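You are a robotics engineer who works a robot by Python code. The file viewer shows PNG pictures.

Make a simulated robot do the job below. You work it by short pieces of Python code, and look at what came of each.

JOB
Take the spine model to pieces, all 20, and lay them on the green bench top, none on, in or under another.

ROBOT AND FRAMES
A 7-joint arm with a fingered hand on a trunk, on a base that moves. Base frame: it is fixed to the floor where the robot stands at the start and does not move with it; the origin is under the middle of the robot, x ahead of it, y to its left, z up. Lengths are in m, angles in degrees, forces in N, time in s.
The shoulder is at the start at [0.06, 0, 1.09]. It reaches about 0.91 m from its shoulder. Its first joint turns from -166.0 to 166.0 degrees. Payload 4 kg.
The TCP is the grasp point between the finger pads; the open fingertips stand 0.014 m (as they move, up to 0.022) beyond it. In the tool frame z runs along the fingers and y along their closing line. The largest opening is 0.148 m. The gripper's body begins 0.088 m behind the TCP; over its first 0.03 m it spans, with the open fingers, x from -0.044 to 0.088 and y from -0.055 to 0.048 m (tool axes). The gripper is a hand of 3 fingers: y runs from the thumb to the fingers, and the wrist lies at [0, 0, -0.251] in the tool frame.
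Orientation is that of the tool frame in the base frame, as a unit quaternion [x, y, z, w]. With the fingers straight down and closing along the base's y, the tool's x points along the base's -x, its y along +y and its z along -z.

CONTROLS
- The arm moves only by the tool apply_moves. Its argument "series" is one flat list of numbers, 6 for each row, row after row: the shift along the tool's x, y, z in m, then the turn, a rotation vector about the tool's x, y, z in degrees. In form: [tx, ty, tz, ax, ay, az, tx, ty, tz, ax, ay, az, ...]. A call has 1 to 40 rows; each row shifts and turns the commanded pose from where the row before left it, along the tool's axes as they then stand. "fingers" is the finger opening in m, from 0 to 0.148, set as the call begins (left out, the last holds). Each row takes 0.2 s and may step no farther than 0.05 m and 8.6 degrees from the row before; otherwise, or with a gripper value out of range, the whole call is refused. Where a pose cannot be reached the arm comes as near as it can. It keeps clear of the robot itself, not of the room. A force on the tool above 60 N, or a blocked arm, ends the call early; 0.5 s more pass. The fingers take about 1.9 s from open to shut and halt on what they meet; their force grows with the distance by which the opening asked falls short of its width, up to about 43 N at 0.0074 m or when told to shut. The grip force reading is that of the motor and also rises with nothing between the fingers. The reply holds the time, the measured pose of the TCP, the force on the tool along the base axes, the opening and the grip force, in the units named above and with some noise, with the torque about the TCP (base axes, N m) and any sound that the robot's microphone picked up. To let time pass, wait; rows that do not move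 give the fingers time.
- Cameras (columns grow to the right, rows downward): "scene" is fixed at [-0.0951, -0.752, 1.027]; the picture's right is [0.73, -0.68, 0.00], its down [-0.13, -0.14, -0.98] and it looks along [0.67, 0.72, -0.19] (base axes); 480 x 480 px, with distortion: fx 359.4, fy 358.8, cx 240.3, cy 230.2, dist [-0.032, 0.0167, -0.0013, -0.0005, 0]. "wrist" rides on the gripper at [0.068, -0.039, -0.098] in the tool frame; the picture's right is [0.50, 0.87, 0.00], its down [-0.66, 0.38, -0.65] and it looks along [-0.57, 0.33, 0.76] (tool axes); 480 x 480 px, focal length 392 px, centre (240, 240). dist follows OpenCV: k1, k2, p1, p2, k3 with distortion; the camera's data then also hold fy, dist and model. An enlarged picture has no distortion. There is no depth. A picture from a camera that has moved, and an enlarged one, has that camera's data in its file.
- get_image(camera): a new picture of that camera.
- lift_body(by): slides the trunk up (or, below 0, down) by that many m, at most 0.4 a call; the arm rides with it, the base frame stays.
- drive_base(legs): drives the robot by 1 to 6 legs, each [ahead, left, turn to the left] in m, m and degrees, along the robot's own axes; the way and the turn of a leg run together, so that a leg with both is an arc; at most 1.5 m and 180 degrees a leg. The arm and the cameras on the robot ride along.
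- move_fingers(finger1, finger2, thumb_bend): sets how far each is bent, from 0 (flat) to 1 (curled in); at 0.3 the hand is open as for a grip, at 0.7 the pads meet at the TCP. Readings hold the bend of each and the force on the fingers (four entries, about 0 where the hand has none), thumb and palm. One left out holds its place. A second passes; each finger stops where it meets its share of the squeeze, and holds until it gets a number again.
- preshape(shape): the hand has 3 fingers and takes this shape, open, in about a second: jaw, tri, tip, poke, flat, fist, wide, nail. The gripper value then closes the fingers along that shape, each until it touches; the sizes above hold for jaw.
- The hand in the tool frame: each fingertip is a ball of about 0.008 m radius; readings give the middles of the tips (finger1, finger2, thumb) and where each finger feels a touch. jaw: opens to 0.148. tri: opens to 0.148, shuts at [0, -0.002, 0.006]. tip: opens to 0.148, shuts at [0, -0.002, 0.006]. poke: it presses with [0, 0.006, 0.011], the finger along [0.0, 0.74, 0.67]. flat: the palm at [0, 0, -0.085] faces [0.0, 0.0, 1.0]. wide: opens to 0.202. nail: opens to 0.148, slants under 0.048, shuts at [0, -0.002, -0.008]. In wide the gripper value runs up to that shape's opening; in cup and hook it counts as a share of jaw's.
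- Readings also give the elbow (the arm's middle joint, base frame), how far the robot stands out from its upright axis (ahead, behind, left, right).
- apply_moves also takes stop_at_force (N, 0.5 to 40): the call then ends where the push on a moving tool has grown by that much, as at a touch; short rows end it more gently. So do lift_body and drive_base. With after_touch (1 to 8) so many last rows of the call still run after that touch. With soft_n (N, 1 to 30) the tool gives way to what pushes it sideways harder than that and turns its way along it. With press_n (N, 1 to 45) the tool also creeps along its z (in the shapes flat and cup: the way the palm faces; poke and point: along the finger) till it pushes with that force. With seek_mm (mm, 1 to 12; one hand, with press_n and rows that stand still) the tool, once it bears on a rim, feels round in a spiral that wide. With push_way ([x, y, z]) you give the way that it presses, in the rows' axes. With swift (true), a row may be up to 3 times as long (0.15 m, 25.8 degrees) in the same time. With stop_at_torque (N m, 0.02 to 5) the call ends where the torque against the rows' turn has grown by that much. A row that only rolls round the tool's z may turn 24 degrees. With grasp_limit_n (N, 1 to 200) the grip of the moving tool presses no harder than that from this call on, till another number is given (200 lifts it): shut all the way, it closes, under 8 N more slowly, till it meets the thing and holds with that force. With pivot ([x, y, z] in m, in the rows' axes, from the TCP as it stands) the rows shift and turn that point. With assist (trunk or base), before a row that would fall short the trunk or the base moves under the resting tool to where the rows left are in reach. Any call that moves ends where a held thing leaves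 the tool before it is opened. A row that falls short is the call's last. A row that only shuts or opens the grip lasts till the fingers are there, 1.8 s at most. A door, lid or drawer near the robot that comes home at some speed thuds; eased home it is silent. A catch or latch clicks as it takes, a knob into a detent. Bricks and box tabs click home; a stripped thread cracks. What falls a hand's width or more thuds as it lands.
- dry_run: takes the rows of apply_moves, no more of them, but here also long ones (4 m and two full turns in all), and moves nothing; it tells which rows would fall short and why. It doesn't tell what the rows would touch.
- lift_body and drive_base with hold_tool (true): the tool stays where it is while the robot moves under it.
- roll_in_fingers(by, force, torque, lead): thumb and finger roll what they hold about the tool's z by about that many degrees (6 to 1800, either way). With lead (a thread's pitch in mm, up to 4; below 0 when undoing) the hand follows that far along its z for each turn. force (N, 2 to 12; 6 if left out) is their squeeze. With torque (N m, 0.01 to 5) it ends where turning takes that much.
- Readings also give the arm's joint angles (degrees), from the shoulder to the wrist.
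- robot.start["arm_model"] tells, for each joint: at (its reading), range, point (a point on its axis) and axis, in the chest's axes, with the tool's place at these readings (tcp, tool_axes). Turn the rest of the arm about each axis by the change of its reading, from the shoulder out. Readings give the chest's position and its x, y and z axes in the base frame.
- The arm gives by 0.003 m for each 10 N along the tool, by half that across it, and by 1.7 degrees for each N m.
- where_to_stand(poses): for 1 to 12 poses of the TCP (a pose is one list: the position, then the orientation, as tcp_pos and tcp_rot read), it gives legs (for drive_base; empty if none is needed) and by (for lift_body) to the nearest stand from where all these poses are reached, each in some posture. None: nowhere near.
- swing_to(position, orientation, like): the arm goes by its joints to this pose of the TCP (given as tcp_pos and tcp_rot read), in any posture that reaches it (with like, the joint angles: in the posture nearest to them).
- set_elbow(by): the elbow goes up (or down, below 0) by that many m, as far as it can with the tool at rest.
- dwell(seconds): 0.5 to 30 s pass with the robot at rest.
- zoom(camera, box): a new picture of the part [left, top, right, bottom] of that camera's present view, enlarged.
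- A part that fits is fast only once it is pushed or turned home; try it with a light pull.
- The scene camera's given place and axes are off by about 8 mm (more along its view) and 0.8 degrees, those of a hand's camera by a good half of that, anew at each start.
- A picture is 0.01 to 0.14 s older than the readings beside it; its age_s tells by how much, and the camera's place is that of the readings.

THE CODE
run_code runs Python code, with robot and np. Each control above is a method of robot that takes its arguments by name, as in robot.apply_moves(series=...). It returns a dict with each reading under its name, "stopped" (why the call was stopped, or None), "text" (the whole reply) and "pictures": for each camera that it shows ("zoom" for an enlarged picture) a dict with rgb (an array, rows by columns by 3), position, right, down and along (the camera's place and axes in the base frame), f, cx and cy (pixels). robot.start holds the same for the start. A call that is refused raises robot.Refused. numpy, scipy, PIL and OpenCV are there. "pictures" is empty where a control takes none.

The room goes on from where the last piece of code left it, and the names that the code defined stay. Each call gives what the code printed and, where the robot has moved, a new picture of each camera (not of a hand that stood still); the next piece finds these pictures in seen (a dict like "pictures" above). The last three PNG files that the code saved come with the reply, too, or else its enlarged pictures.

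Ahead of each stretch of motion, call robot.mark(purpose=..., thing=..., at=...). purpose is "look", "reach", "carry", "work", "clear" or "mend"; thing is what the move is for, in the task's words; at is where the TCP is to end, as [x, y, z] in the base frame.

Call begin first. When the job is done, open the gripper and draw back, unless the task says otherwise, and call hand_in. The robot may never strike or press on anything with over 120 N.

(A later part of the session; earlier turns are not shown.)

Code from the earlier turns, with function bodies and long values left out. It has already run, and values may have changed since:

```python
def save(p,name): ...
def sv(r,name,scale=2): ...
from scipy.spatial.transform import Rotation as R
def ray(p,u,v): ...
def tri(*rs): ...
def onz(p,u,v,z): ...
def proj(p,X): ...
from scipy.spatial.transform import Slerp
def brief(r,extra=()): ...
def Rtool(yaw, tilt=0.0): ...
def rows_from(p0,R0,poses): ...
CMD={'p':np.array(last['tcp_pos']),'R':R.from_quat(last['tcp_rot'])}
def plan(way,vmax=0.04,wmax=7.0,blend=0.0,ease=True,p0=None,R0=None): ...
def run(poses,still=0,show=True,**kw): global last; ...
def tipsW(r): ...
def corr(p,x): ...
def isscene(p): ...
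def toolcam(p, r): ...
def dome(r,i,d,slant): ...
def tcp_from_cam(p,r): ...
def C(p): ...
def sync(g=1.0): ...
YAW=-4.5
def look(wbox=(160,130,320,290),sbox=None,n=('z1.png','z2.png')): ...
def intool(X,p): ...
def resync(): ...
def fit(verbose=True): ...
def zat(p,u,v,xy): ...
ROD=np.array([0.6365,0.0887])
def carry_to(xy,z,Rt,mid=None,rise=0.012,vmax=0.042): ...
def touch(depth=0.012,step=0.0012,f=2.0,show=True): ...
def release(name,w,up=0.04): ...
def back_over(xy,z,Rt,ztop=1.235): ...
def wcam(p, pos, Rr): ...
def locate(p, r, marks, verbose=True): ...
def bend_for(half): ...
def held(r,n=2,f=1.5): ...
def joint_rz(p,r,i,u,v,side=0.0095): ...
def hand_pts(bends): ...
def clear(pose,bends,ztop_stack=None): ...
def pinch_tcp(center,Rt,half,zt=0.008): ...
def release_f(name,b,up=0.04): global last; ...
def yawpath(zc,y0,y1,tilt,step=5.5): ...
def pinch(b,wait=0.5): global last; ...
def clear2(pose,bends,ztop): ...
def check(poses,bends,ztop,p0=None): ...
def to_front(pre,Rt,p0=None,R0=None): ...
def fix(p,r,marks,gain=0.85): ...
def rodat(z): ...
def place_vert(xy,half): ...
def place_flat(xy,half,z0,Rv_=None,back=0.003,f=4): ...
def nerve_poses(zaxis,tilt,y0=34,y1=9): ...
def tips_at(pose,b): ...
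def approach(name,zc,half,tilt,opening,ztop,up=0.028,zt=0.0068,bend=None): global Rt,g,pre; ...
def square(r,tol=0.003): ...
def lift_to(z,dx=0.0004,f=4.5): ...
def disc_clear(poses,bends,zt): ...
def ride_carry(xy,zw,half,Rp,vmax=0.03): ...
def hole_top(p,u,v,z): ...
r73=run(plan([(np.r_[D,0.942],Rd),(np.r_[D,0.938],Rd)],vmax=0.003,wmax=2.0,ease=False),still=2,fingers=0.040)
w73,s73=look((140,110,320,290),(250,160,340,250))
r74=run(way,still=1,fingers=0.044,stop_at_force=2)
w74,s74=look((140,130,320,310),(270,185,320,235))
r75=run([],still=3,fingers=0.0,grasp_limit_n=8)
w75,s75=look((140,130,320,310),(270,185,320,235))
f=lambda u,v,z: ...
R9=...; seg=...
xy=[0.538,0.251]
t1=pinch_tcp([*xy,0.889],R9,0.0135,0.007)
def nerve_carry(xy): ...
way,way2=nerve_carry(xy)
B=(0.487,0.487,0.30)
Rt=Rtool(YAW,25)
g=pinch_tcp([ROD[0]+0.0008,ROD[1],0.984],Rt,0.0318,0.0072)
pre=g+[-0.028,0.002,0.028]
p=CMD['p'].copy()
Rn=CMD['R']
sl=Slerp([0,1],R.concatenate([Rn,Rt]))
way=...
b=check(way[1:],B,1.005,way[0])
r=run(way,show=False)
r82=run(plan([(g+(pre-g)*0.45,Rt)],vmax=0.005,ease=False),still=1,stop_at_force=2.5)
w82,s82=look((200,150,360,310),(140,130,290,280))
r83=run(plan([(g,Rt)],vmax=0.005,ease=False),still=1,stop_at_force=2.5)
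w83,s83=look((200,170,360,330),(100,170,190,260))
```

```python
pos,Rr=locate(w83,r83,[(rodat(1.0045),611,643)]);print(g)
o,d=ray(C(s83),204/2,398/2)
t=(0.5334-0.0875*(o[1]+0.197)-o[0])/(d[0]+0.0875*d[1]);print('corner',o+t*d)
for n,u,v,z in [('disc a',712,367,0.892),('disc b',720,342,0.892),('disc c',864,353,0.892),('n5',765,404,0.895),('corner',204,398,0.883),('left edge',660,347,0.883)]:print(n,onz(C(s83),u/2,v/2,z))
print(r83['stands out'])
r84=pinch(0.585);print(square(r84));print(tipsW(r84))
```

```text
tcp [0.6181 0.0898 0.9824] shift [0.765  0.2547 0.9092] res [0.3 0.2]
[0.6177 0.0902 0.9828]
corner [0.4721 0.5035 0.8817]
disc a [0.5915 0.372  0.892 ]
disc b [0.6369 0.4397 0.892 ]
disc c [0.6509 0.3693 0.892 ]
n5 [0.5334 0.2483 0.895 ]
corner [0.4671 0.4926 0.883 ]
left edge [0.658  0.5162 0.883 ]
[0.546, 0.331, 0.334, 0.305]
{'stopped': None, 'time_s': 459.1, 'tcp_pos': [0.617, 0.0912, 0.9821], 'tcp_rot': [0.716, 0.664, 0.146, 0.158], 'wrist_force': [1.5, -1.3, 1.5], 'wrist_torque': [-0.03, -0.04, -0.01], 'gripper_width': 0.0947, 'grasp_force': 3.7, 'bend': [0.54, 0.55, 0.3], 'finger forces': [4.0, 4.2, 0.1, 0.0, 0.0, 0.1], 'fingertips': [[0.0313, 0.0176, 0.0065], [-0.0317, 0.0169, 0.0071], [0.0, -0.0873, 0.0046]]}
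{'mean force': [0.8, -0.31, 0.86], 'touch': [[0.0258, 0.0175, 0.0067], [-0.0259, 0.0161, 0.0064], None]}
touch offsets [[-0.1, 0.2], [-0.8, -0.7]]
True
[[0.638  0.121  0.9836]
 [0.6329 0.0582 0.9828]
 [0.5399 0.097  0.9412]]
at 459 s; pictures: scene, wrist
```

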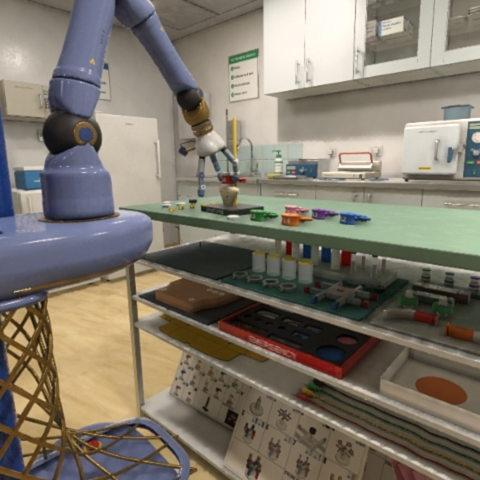

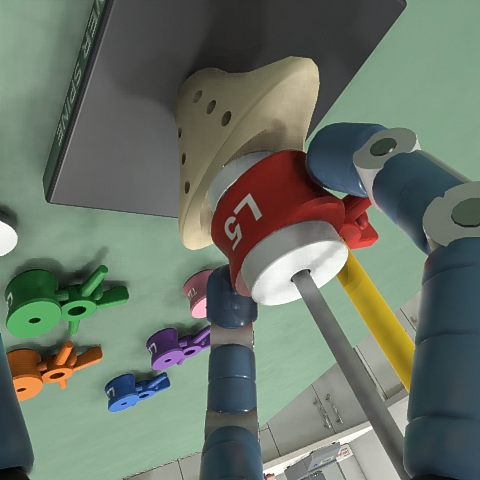

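```python
robot.mark(purpose='carry',thing='vertebra L5 with the fifth disc',at=[0.512,0.44,0.893])
p=CMD['p'].copy();Rn=CMD['R']
way=[(p+[0.0003,0,0.002],Rn)]+plan([(np.r_[p[:2]+[0.0005,0],1.213],Rn)],vmax=0.0061,ease=False,p0=p+[0.0003,0,0.002],R0=Rn)
r85=run(way,stop_at_force=4.5)
w85,s85=look((160,150,340,330),(190,70,290,170))
```

```text
{'stopped': None, 'time_s': 468.8, 'tcp_pos': [0.6187, 0.0898, 1.2115], 'tcp_rot': [0.716, 0.665, 0.144, 0.157], 'wrist_force': [0.2, 0.3, -0.3], 'wrist_torque': [0.01, 0.02, 0.01], 'gripper_width': 0.092, 'grasp_force': 3.7, 'bend': [0.55, 0.55, 0.3], 'finger forces': [4.0, 4.2, 0.0, 0.0, 0.1, 0.0], 'fingertips': [[0.0314, 0.0153, 0.007], [-0.0317, 0.0145, 0.007], [0.0, -0.0873, 0.0046]]}
{'touch': [[0.0247, 0.0162, 0.0071], [-0.0263, 0.0158, 0.0073], None], "joints allow a turn about the tool's z of": [150.0, -180.0]}
   err mm [ 0.5 -0.4 -1.5] deg [-0.12  0.41  0.24]
at 469 s; pictures: scene, wrist, z1.png, z2.png
```

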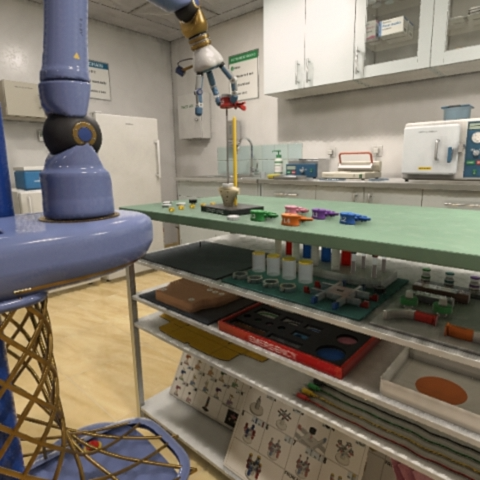

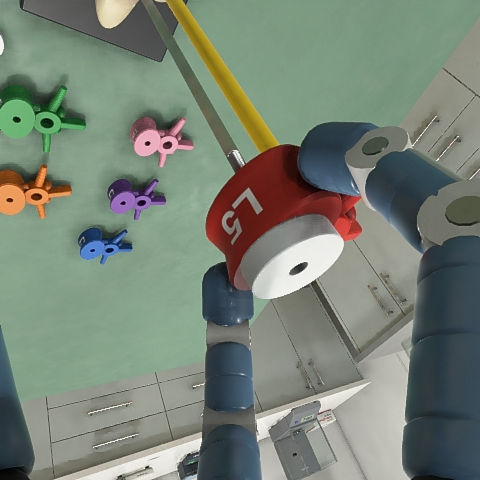

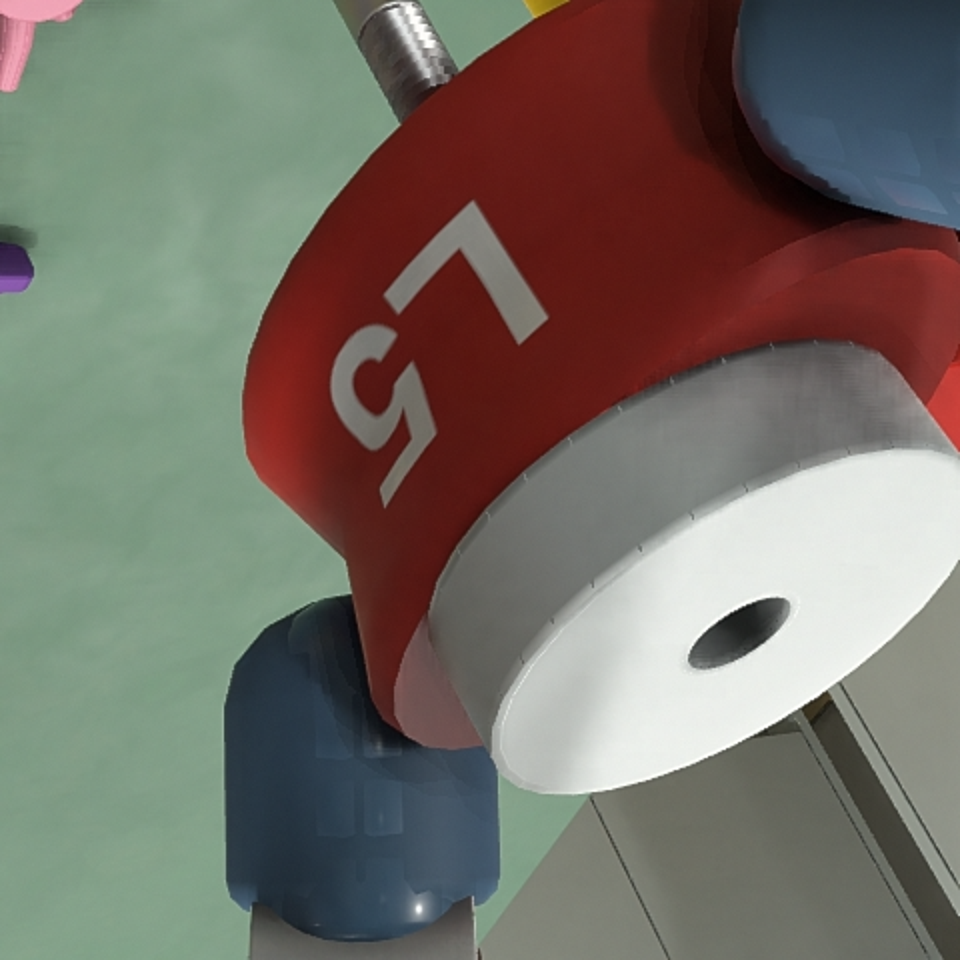

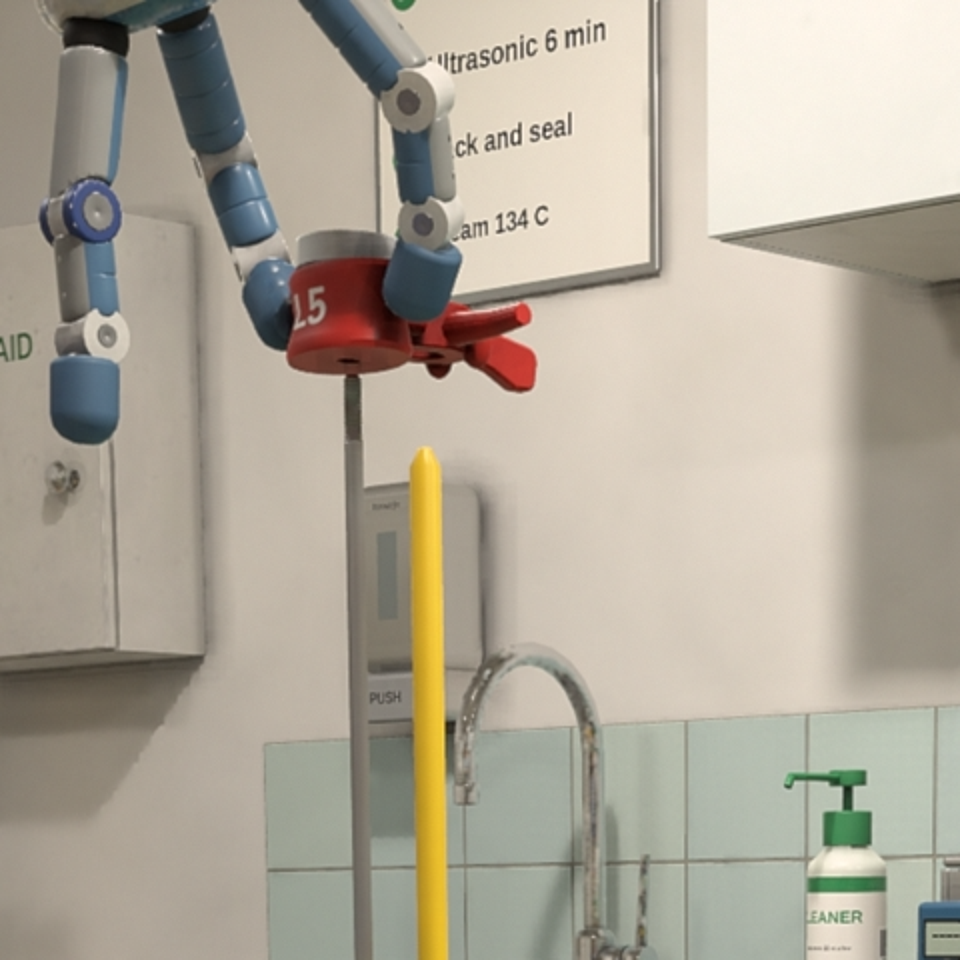

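```python
r86=pinch(0.62);print(square(r86))
w86,s86=look((160,150,340,330),(190,70,290,170))
```

```text
{'stopped': None, 'time_s': 469.7, 'tcp_pos': [0.6188, 0.0898, 1.2113], 'tcp_rot': [0.716, 0.665, 0.144, 0.157], 'wrist_force': [0.3, -0.1, -0.2], 'wrist_torque': [-0.02, 0.03, 0.01], 'gripper_width': 0.0925, 'grasp_force': 4.9, 'bend': [0.55, 0.55, 0.3], 'finger forces': [5.1, 5.2, 0.1, 0.0, 0.0, 0.0], 'fingertips': [[0.031, 0.0156, 0.008], [-0.0311, 0.0144, 0.0081], [0.0, -0.0873, 0.0046]]}
{'mean force': [0.13, -0.01, -0.79], 'touch': [[0.0259, 0.0164, 0.0088], [-0.0249, 0.0148, 0.0078], None]}
touch offsets [[0.8, 0.8], [0.4, -0.3]]
True
at 470 s; pictures: scene, wrist, z1.png, z2.png
```

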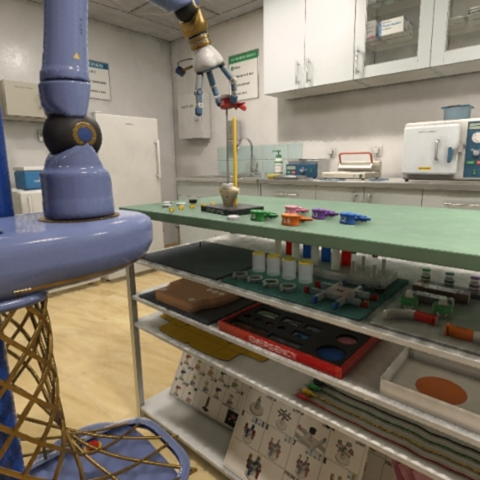

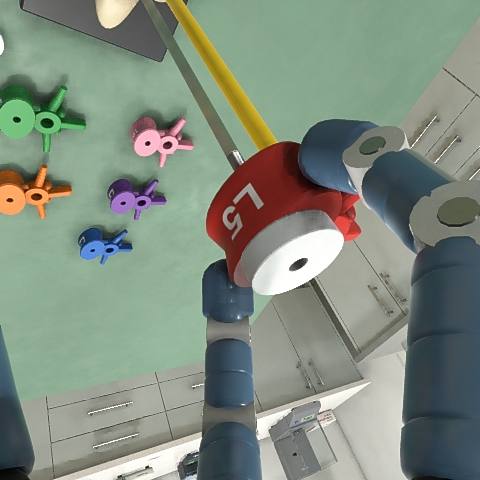

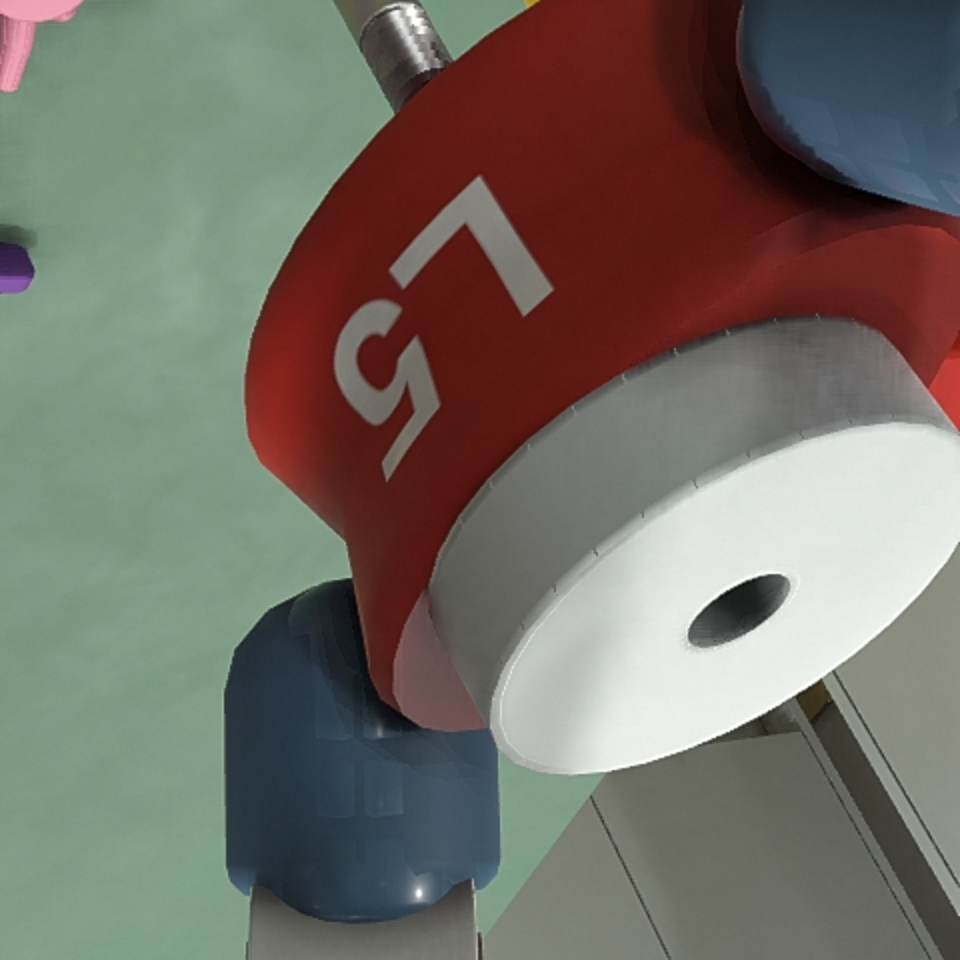

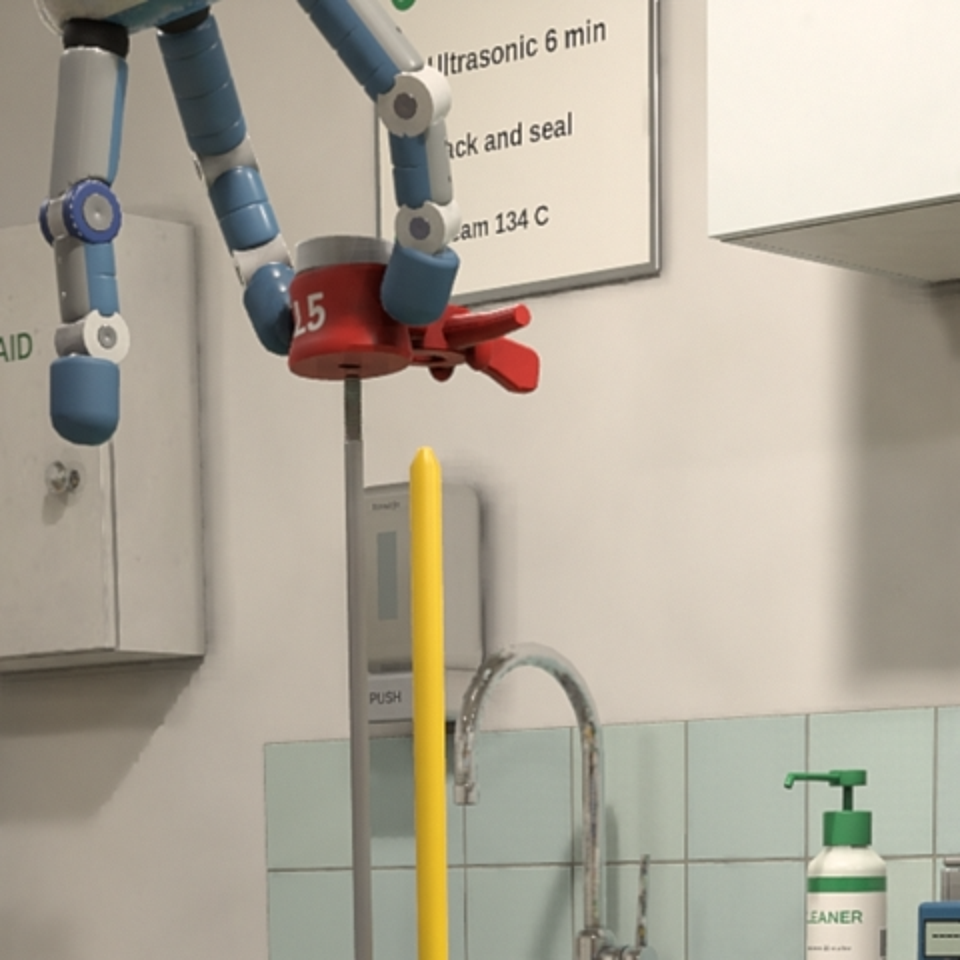

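```python
Rp=Rtool(6,29);XY=[0.528,0.443]
def ride_carry(xy,zw,half,Rp,vmax=0.03,up=0.016):
    t0=pinch_tcp([*xy,zw],Rp,half,0.0075)
    p=CMD['p'].copy();side=np.sign(xy[1]-ROD[1]);sl=Slerp([0,1],R.concatenate([CMD['R'],Rp]))
    a=np.array([p[0]+0.25*(t0[0]-p[0]),ROD[1]+side*0.10,p[2]+up])
    b=np.array([t0[0],ROD[1]+side*max(0.165,0.92*abs(xy[1]-ROD[1])),1.08])
    w=[(p+[0,0,0.005],CMD['R'])]+plan([(p+[0,0,0.012],CMD['R']),(p+[0,side*0.012,up+0.002],sl(0.2)),(a,sl(0.8)),(b,Rp),(t0+[0,0,0.06],Rp),(t0,Rp)],blend=0.02,vmax=vmax,p0=p+[0,0,0.005],R0=CMD['R'])
    return w,t0
way,t0=ride_carry(XY,0.945,0.0312,Rp)
print(len(way),t0,np.round([w[0]-CMD['p'] for w in way[:4]],4));check(way,(0.55,0.55,0.3),0.97)
tx=robot.dry_run(series=rows_from(CMD['p'],CMD['R'],way))['text'];print(tx[:400])
assert 'every row is in reach' in tx
robot.mark(purpose='carry',thing='vertebra L5 with the fifth disc',at=[float(t0[0]),float(t0[1]),0.893])
r87=run(way)
w87,s87=look((160,150,340,330),(110,160,190,240))
```

```text
20 [0.5087 0.441  0.9428] [[ 0.      0.      0.005 ]
 [-0.0007  0.0089  0.0145]
 [-0.0079  0.0371  0.0174]
 [-0.0168  0.0651  0.0168]]
clear mm {'rod': (29.3, 'f2_2tip', 0), 'cord': (49.9, 'f2_2tip', 0), 'body': (215.7, 'th_2tip', 0), 'proc': (244.6, 'f1_2tip', 0), 'sacrum': (232.0, 'th_2tip', 0), 'plate': (231.9, 'f2_1', 19), 'table': (7.9, '', 19)}
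every row is in reach
fingertips at the last pose, as now bent (base frame): [[0.521, 0.475, 0.941], [0.527, 0.413, 0.941], [0.434, 0.434, 0.894]]
{'stopped': None, 'time_s': 474.3, 'tcp_pos': [0.5073, 0.4422, 0.9406], 'tcp_rot': [0.647, 0.721, 0.184, 0.167], 'wrist_force': [-0.2, 0.3, -0.3], 'wrist_torque': [0.03, 0.04, 0.02], 'gripper_width': 0.0922, 'grasp_force': 4.9, 'bend': [0.55, 0.55, 0.3], 'finger forces': [4.9, 4.9, 0.0, 0.0, 0.1, 0.0], 'fingertips': [[0.031, 0.0156, 0.008], [-0.0311, 0.0144, 0.0081], [0.0, -0.0873, 0.0046]]}
{'touch': [[0.0259, 0.0164, 0.0089], [-0.0248, 0.0139, 0.0079], None], "joints allow a turn about the tool's z of": [150.0, -280.0]}
   err mm [-1.4  1.2 -2.2] deg [-0.18  0.21  0.15]
at 474 s; pictures: scene, wrist, z1.png, z2.png
```

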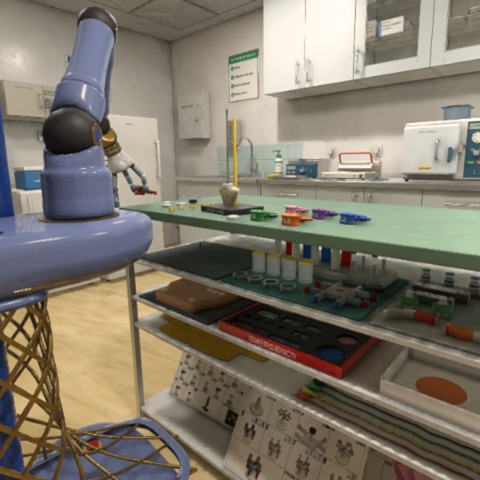

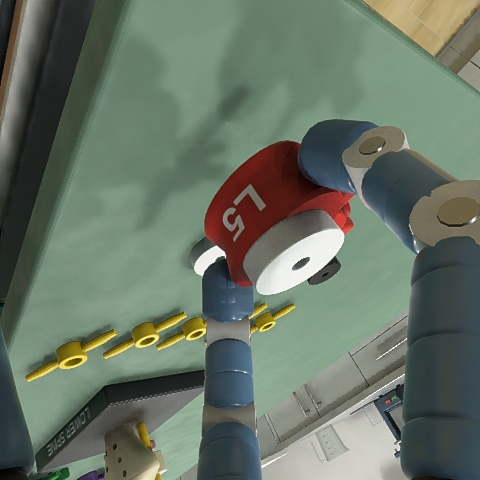

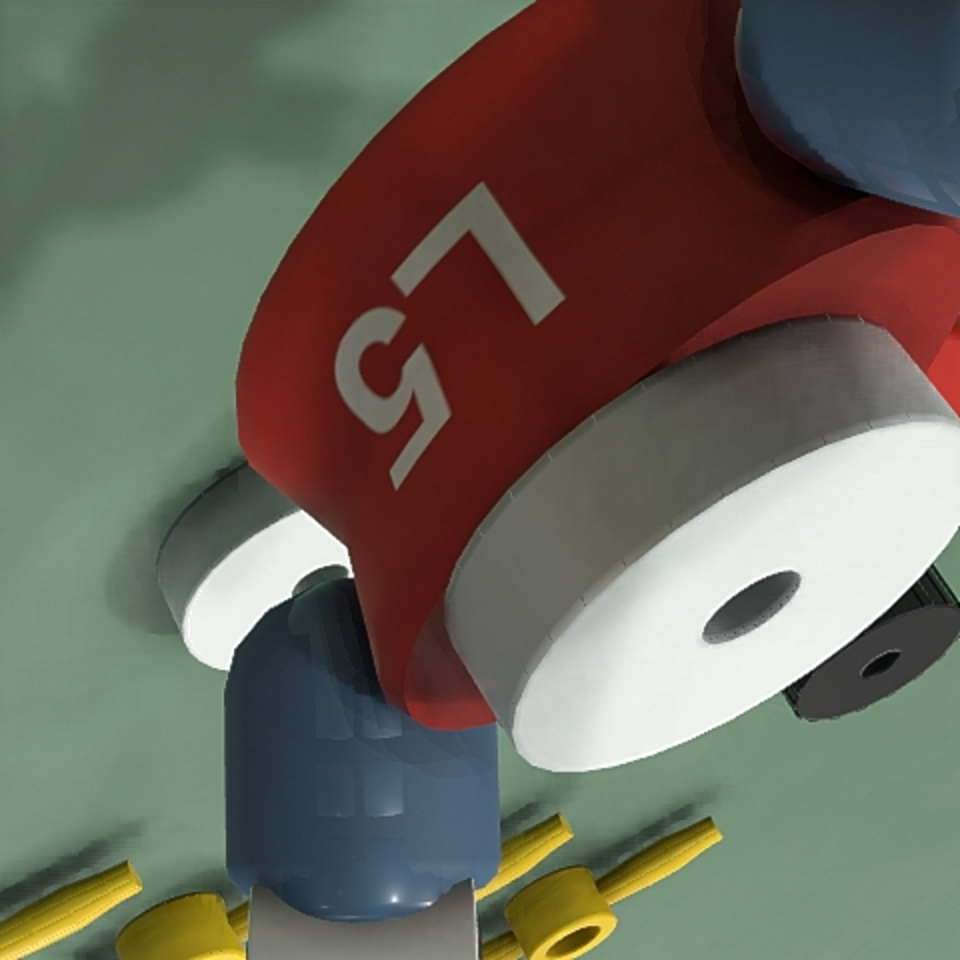

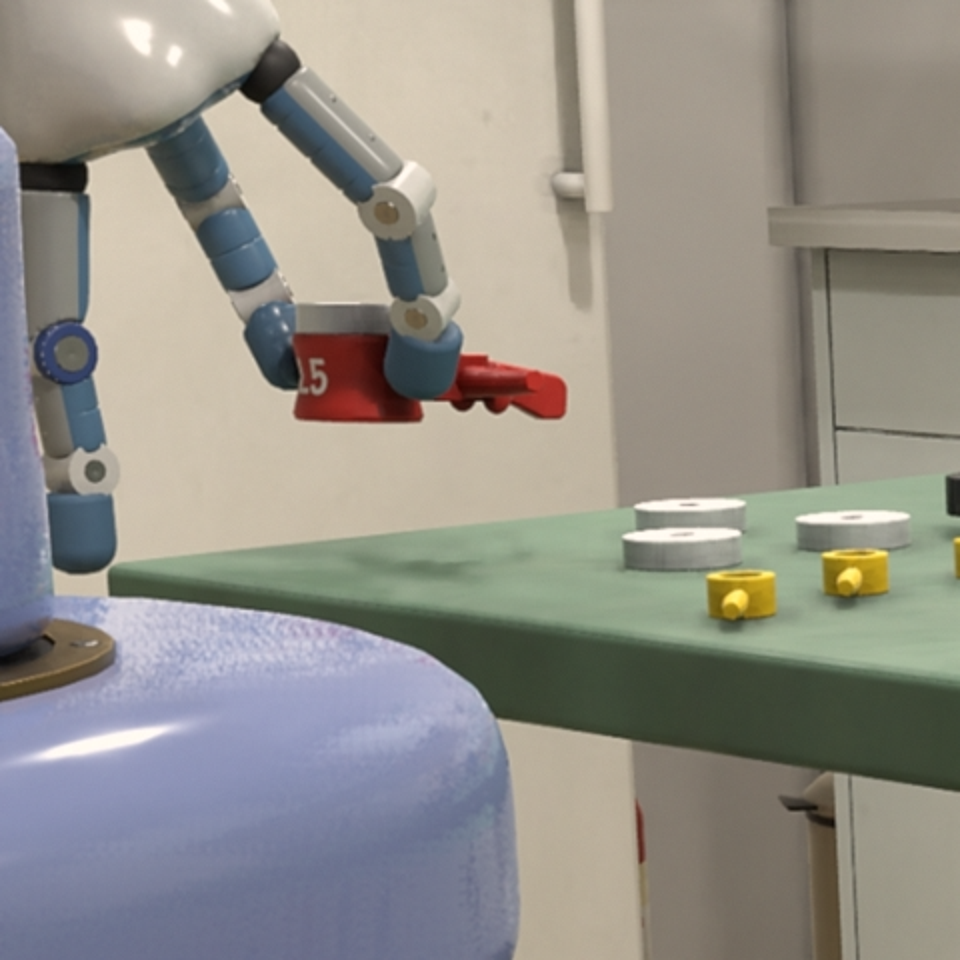

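```python
wf=seen['wrist']
E=[onz(C(wf),u,v,0.881) for u,v in [(130,10),(88,130),(45,260),(20,335)]];print(np.round(E,4))
print('left edge',[np.round(onz(C(wf),u,v,0.881),4) for u,v in [(365,8),(470,90)]])
print('n5 tips',onz(C(wf),117,330,0.892),onz(C(wf),27,380,0.892),'n4',onz(C(wf),186,314,0.892),'disc',onz(C(w87),322/2,582/2,0.8925))
ex=np.interp(0.435,[e[1] for e in E][::-1],[e[0] for e in E][::-1]);print('edge',ex,'thumb',tipsW(r87)[2])
assert ex-tipsW(r87)[2][0]>0.02
t1=pinch_tcp([*XY,0.904],Rp,0.0312,0.0075)
way=plan([(t1,Rp)],vmax=0.004,ease=False)+[(t1-[0,0,d],Rp) for d in np.arange(1,13)*0.0012]
r88=run(way,stop_at_force=2.5)
print(tipsW(r88))
w88,s88=look((160,150,340,330),(110,160,190,240))
```

```text
[[0.4733 0.4708 0.881 ]
 [0.4778 0.4243 0.881 ]
 [0.4866 0.3446 0.881 ]
 [0.4946 0.2715 0.881 ]]
left edge [array([0.5589, 0.5161, 0.881 ]), array([0.6798, 0.5257, 0.881 ])]
n5 tips [0.5486 0.2864 0.892 ] [0.5086 0.2295 0.892 ] n4 [0.5977 0.3007 0.892 ] disc [0.5835 0.366  0.8925]
edge 0.4767533049102495 thumb [0.4334 0.4341 0.8945]
{'stopped': "stopped in row 16: the force on the tool changed by as much as was asked; the commanded pose now lies on the row's line, as far along as the tool got", 'time_s': 478.0, 'tcp_pos': [0.5075, 0.4411, 0.8958], 'tcp_rot': [0.647, 0.72, 0.185, 0.167], 'wrist_force': [0.5, -0.1, 1.4], 'wrist_torque': [0.03, -0.02, 0.01], 'gripper_width': 0.0927, 'grasp_force': 4.9, 'bend': [0.55, 0.55, 0.3], 'finger forces': [5.4, 5.7, 0.0, 0.1, 0.0, 0.0], 'fingertips': [[0.0316, 0.0163, 0.008], [-0.0311, 0.0144, 0.0081], [0.0, -0.0873, 0.0046]]}
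{'touch': [[0.0253, 0.0156, 0.0093], [-0.0263, 0.0135, 0.0078], None], "joints allow a turn about the tool's z of": [160.0, -280.0], 'stopped in row 16': "the force on the tool changed by as much as was asked; the commanded pose now lies on the row's line, as far along as the tool got"}
   err mm [-1.2  0.1  8.4] deg [-0.08  0.12  0.1 ]
[[0.5222 0.4744 0.8966]
 [0.5272 0.4119 0.8957]
 [0.4337 0.4332 0.8496]]
at 478 s; pictures: scene, wrist, z1.png, z2.png
```

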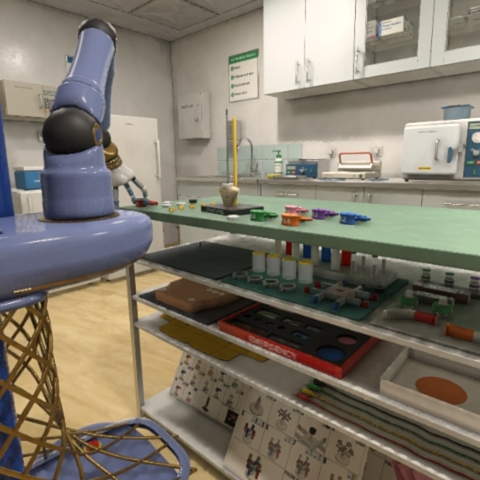

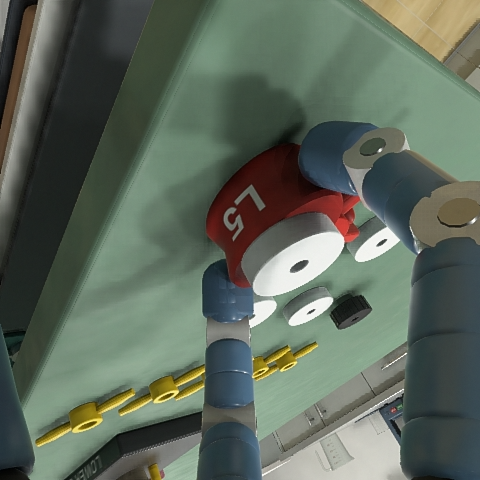

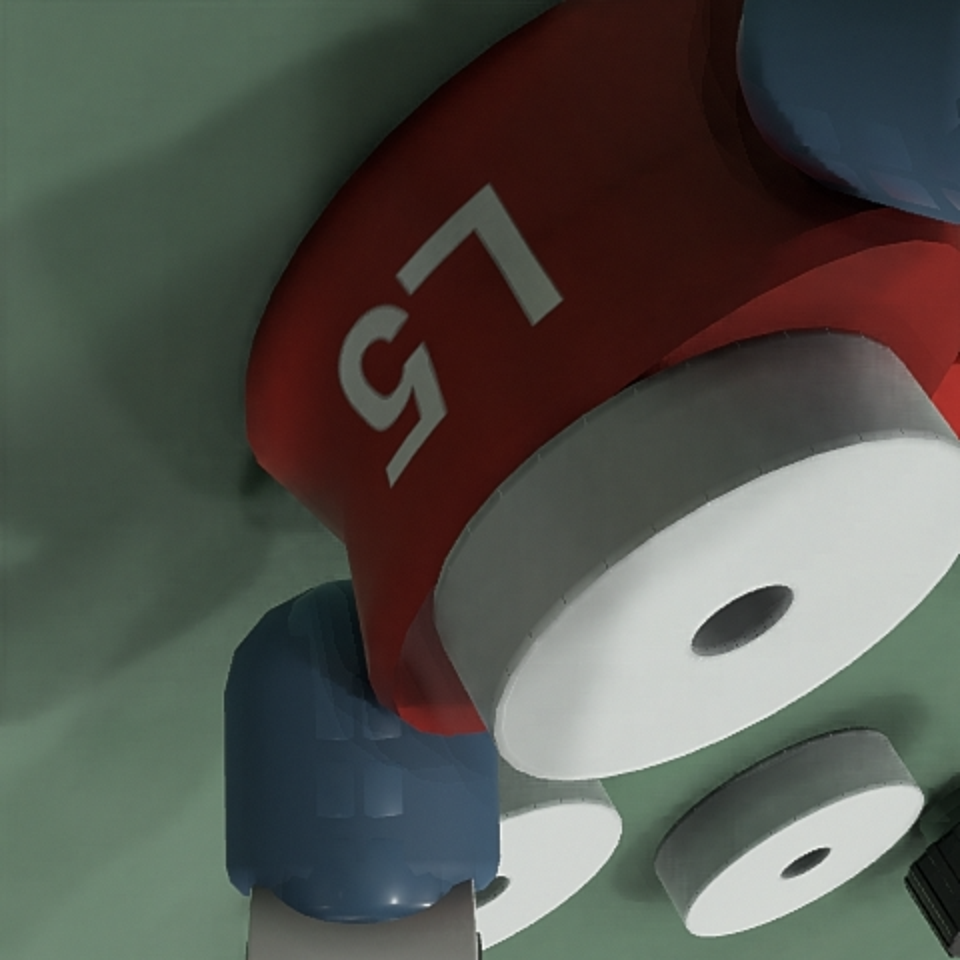

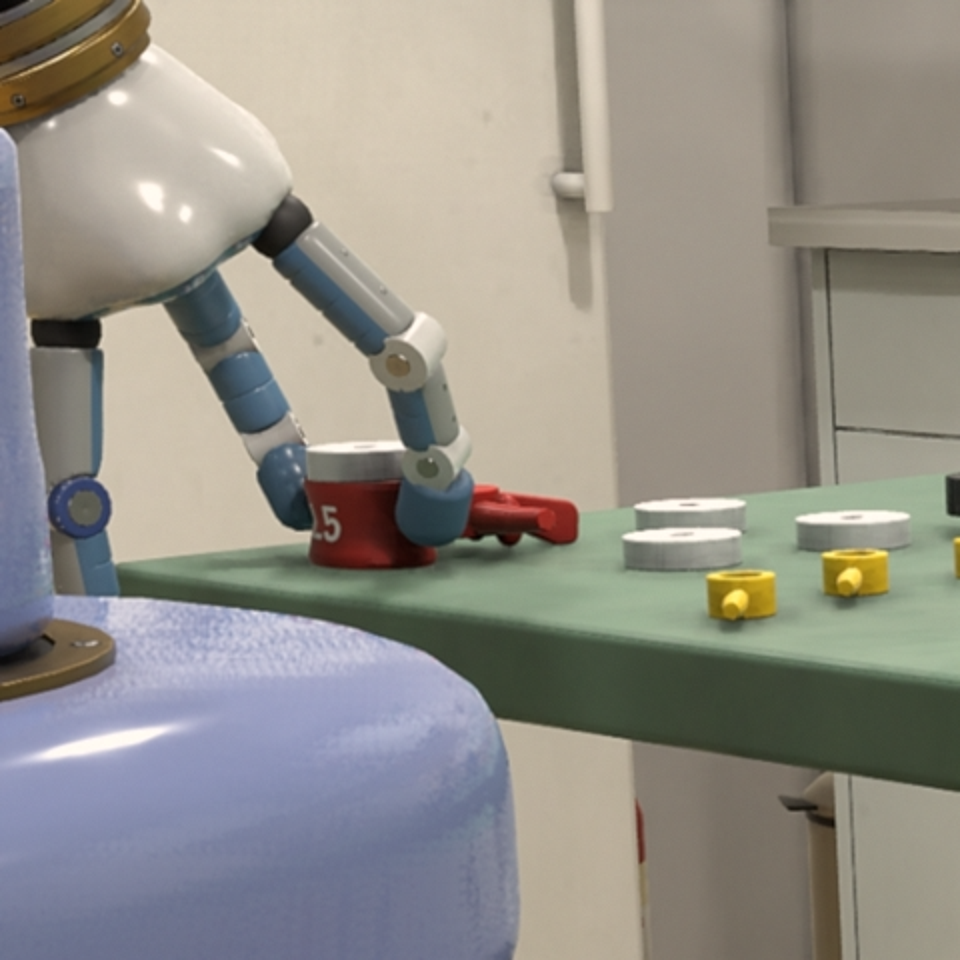

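```python
D=hole_top(w88,743,620,0.916+0.0027)[:2];print('disc',D,'tips mid',tipsW(r88)[:2].mean(0))
Rd=Rtool(-3,2)
p=CMD['p'].copy();Rn=CMD['R']
robot.mark(purpose='clear',thing='vertebra L5',at=[float(v) for v in p+[0.008,0,0.04]])
last=robot.move_fingers(finger1=0.495,finger2=0.495)
sl=Slerp([0,1],R.concatenate([Rn,Rd]))
way=plan([(p+[0,0,0.014],Rn),(p+[0.004,0,0.033],sl(0.35)),(np.r_[D[0]-0.006,D[1],0.944],sl(0.7))],vmax=0.014,wmax=6,blend=0.005)
r=run(way,show=False)
robot.mark(purpose='reach',thing='fifth disc',at=[float(D[0]),float(D[1]),0.922])
r89=run(plan([(np.r_[D,0.943],Rd),(np.r_[D,0.938],Rd)],vmax=0.003,wmax=1.8,ease=False),still=1,fingers=0.049)
print(tipsW(r89))
w89,s89=look((140,110,320,290),(120,175,170,225))
```

```text
disc [0.5251 0.4442] tips mid [0.5247 0.4432 0.8962]
{'stopped': None, 'time_s': 482.5, 'tcp_pos': [0.524, 0.4457, 0.9382], 'tcp_rot': [0.726, 0.688, 0.014, 0.012], 'wrist_force': [0.0, 0.1, -1.2], 'wrist_torque': [-0.01, 0.04, 0.02], 'gripper_width': 0.0492, 'grasp_force': 0.0, 'bend': [0.57, 0.57, 0.57], 'finger forces': [0.0, 0.0, 0.1, 0.0, 0.0, 0.0], 'fingertips': [[0.0281, 0.016, 0.006], [-0.027, 0.0155, 0.006], [0.0002, -0.0336, 0.006]]}
{"joints allow a turn about the tool's z of": [150.0, -260.0]}
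   err mm [-1.1  1.5  0.2] deg [ 0.21 -0.11 -0.07]
[[0.5417 0.4729 0.9329]
 [0.5382 0.4179 0.9327]
 [0.4907 0.4477 0.931 ]]
at 482 s; pictures: scene, wrist, z1.png, z2.png
```

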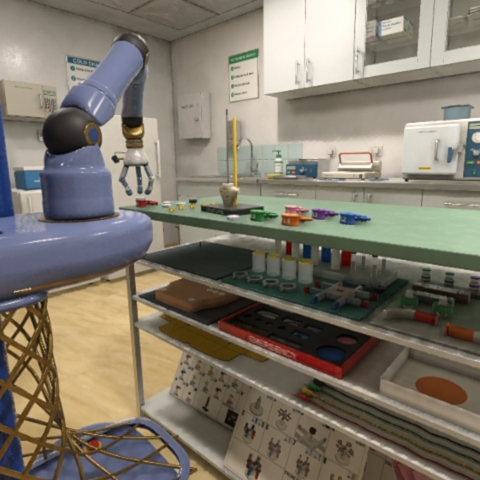

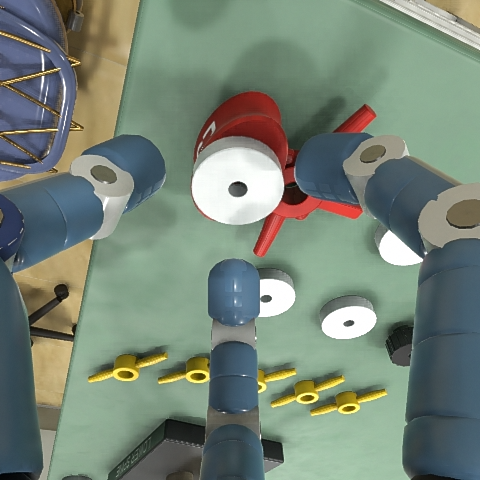

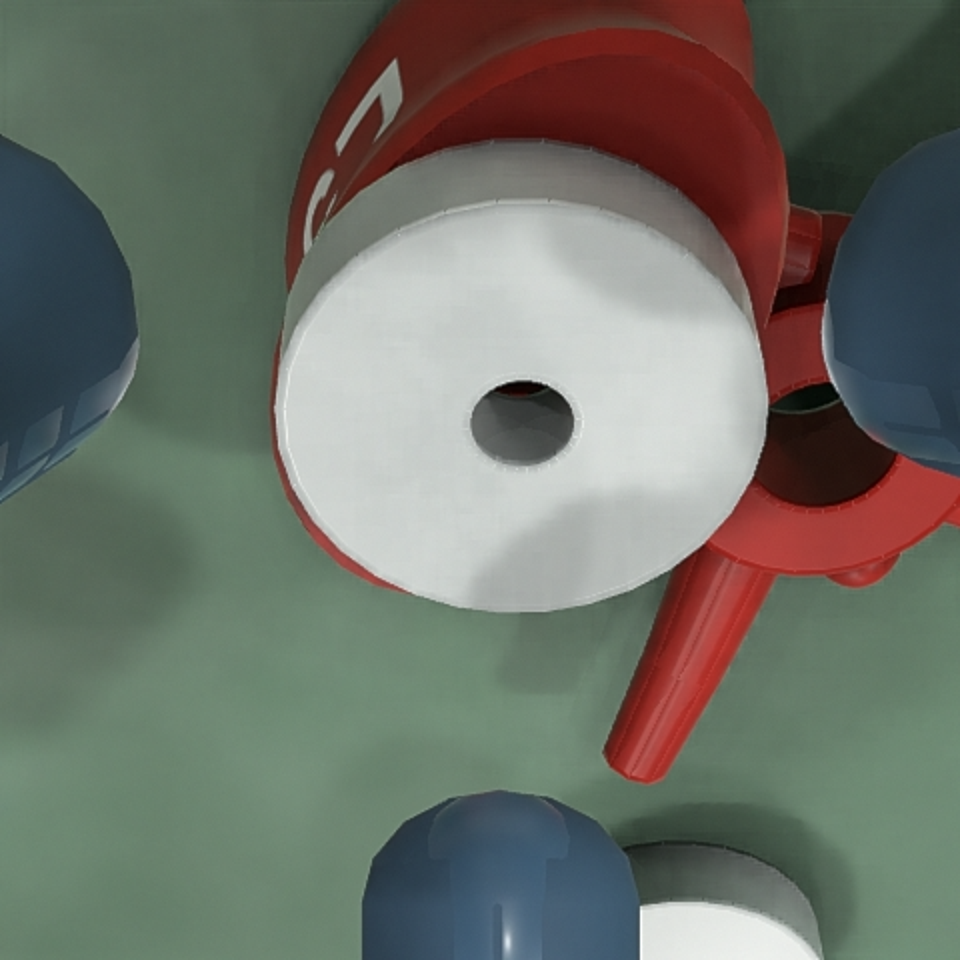

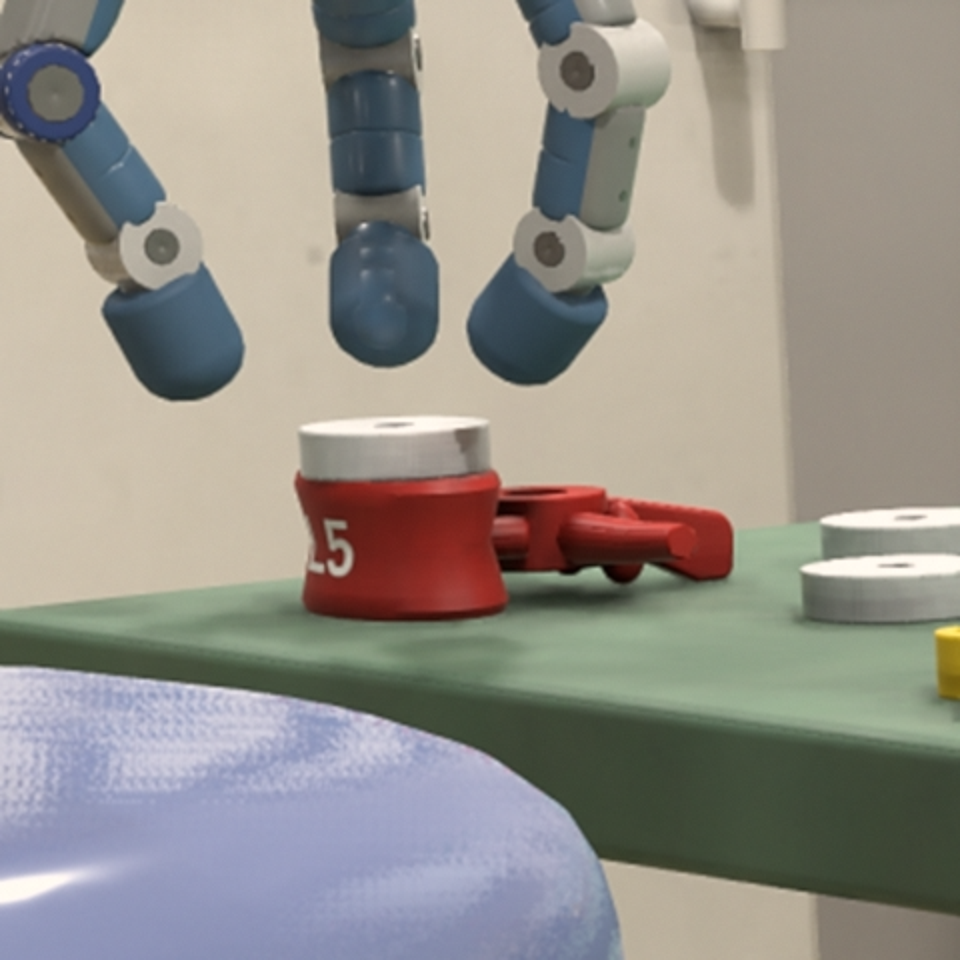

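```python
def disc_rel(w,r,u,v,wid):
    q=C(w);o,d=ray(q,u/2,v/2);depth=q['f']*0.034/(wid/2)
    X=o+d*depth/(d@np.array(q['along']))
    return X-tcp_from_cam(w,r)
a=disc_rel(w74,r74,475,437,545);a2=disc_rel(w75,r75,485,434,546);b=disc_rel(w89,r89,522,423,490);c=disc_rel(w73,r73,491,376,490)
print(a,a2,b,c,'check c',np.array(r73['tcp_pos'])-np.array(r74['tcp_pos']))
d=b-a2;print('move',d)
tgt=CMD['p']+np.r_[d[:2],-0.0155]
p=CMD['p'].copy()
way=[(p+(tgt-p)*t,Rd) for t in (0.2,0.45,0.68,0.87,1.0)]
r90=run(way,still=1,stop_at_force=2)
w90,s90=look((140,130,320,310),(120,175,170,225))
```

```text
[-0.0022  0.0017 -0.0005] [-0.0017  0.0022 -0.0005] [ 0.0025  0.0005 -0.0174] [-0.0007  0.0019 -0.0198] check c [-0.0017 -0.0003  0.0201]
move [ 0.0042 -0.0017 -0.0169]
{'stopped': None, 'time_s': 483.8, 'tcp_pos': [0.5295, 0.4434, 0.9225], 'tcp_rot': [0.726, 0.688, 0.014, 0.012], 'wrist_force': [-0.1, -0.1, 0.3], 'wrist_torque': [0.0, -0.02, 0.03], 'gripper_width': 0.0489, 'grasp_force': 0.0, 'bend': [0.57, 0.57, 0.57], 'finger forces': [0.1, 0.0, 0.0, 0.0, 0.1, 0.0], 'fingertips': [[0.0281, 0.016, 0.006], [-0.0286, 0.017, 0.0052], [0.0005, -0.0318, 0.0063]]}
{"joints allow a turn about the tool's z of": [160.0, -260.0]}
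   err mm [0.2 0.9 0. ] deg [ 0.21 -0.11 -0.07]
at 484 s; pictures: scene, wrist, z1.png, z2.png
```

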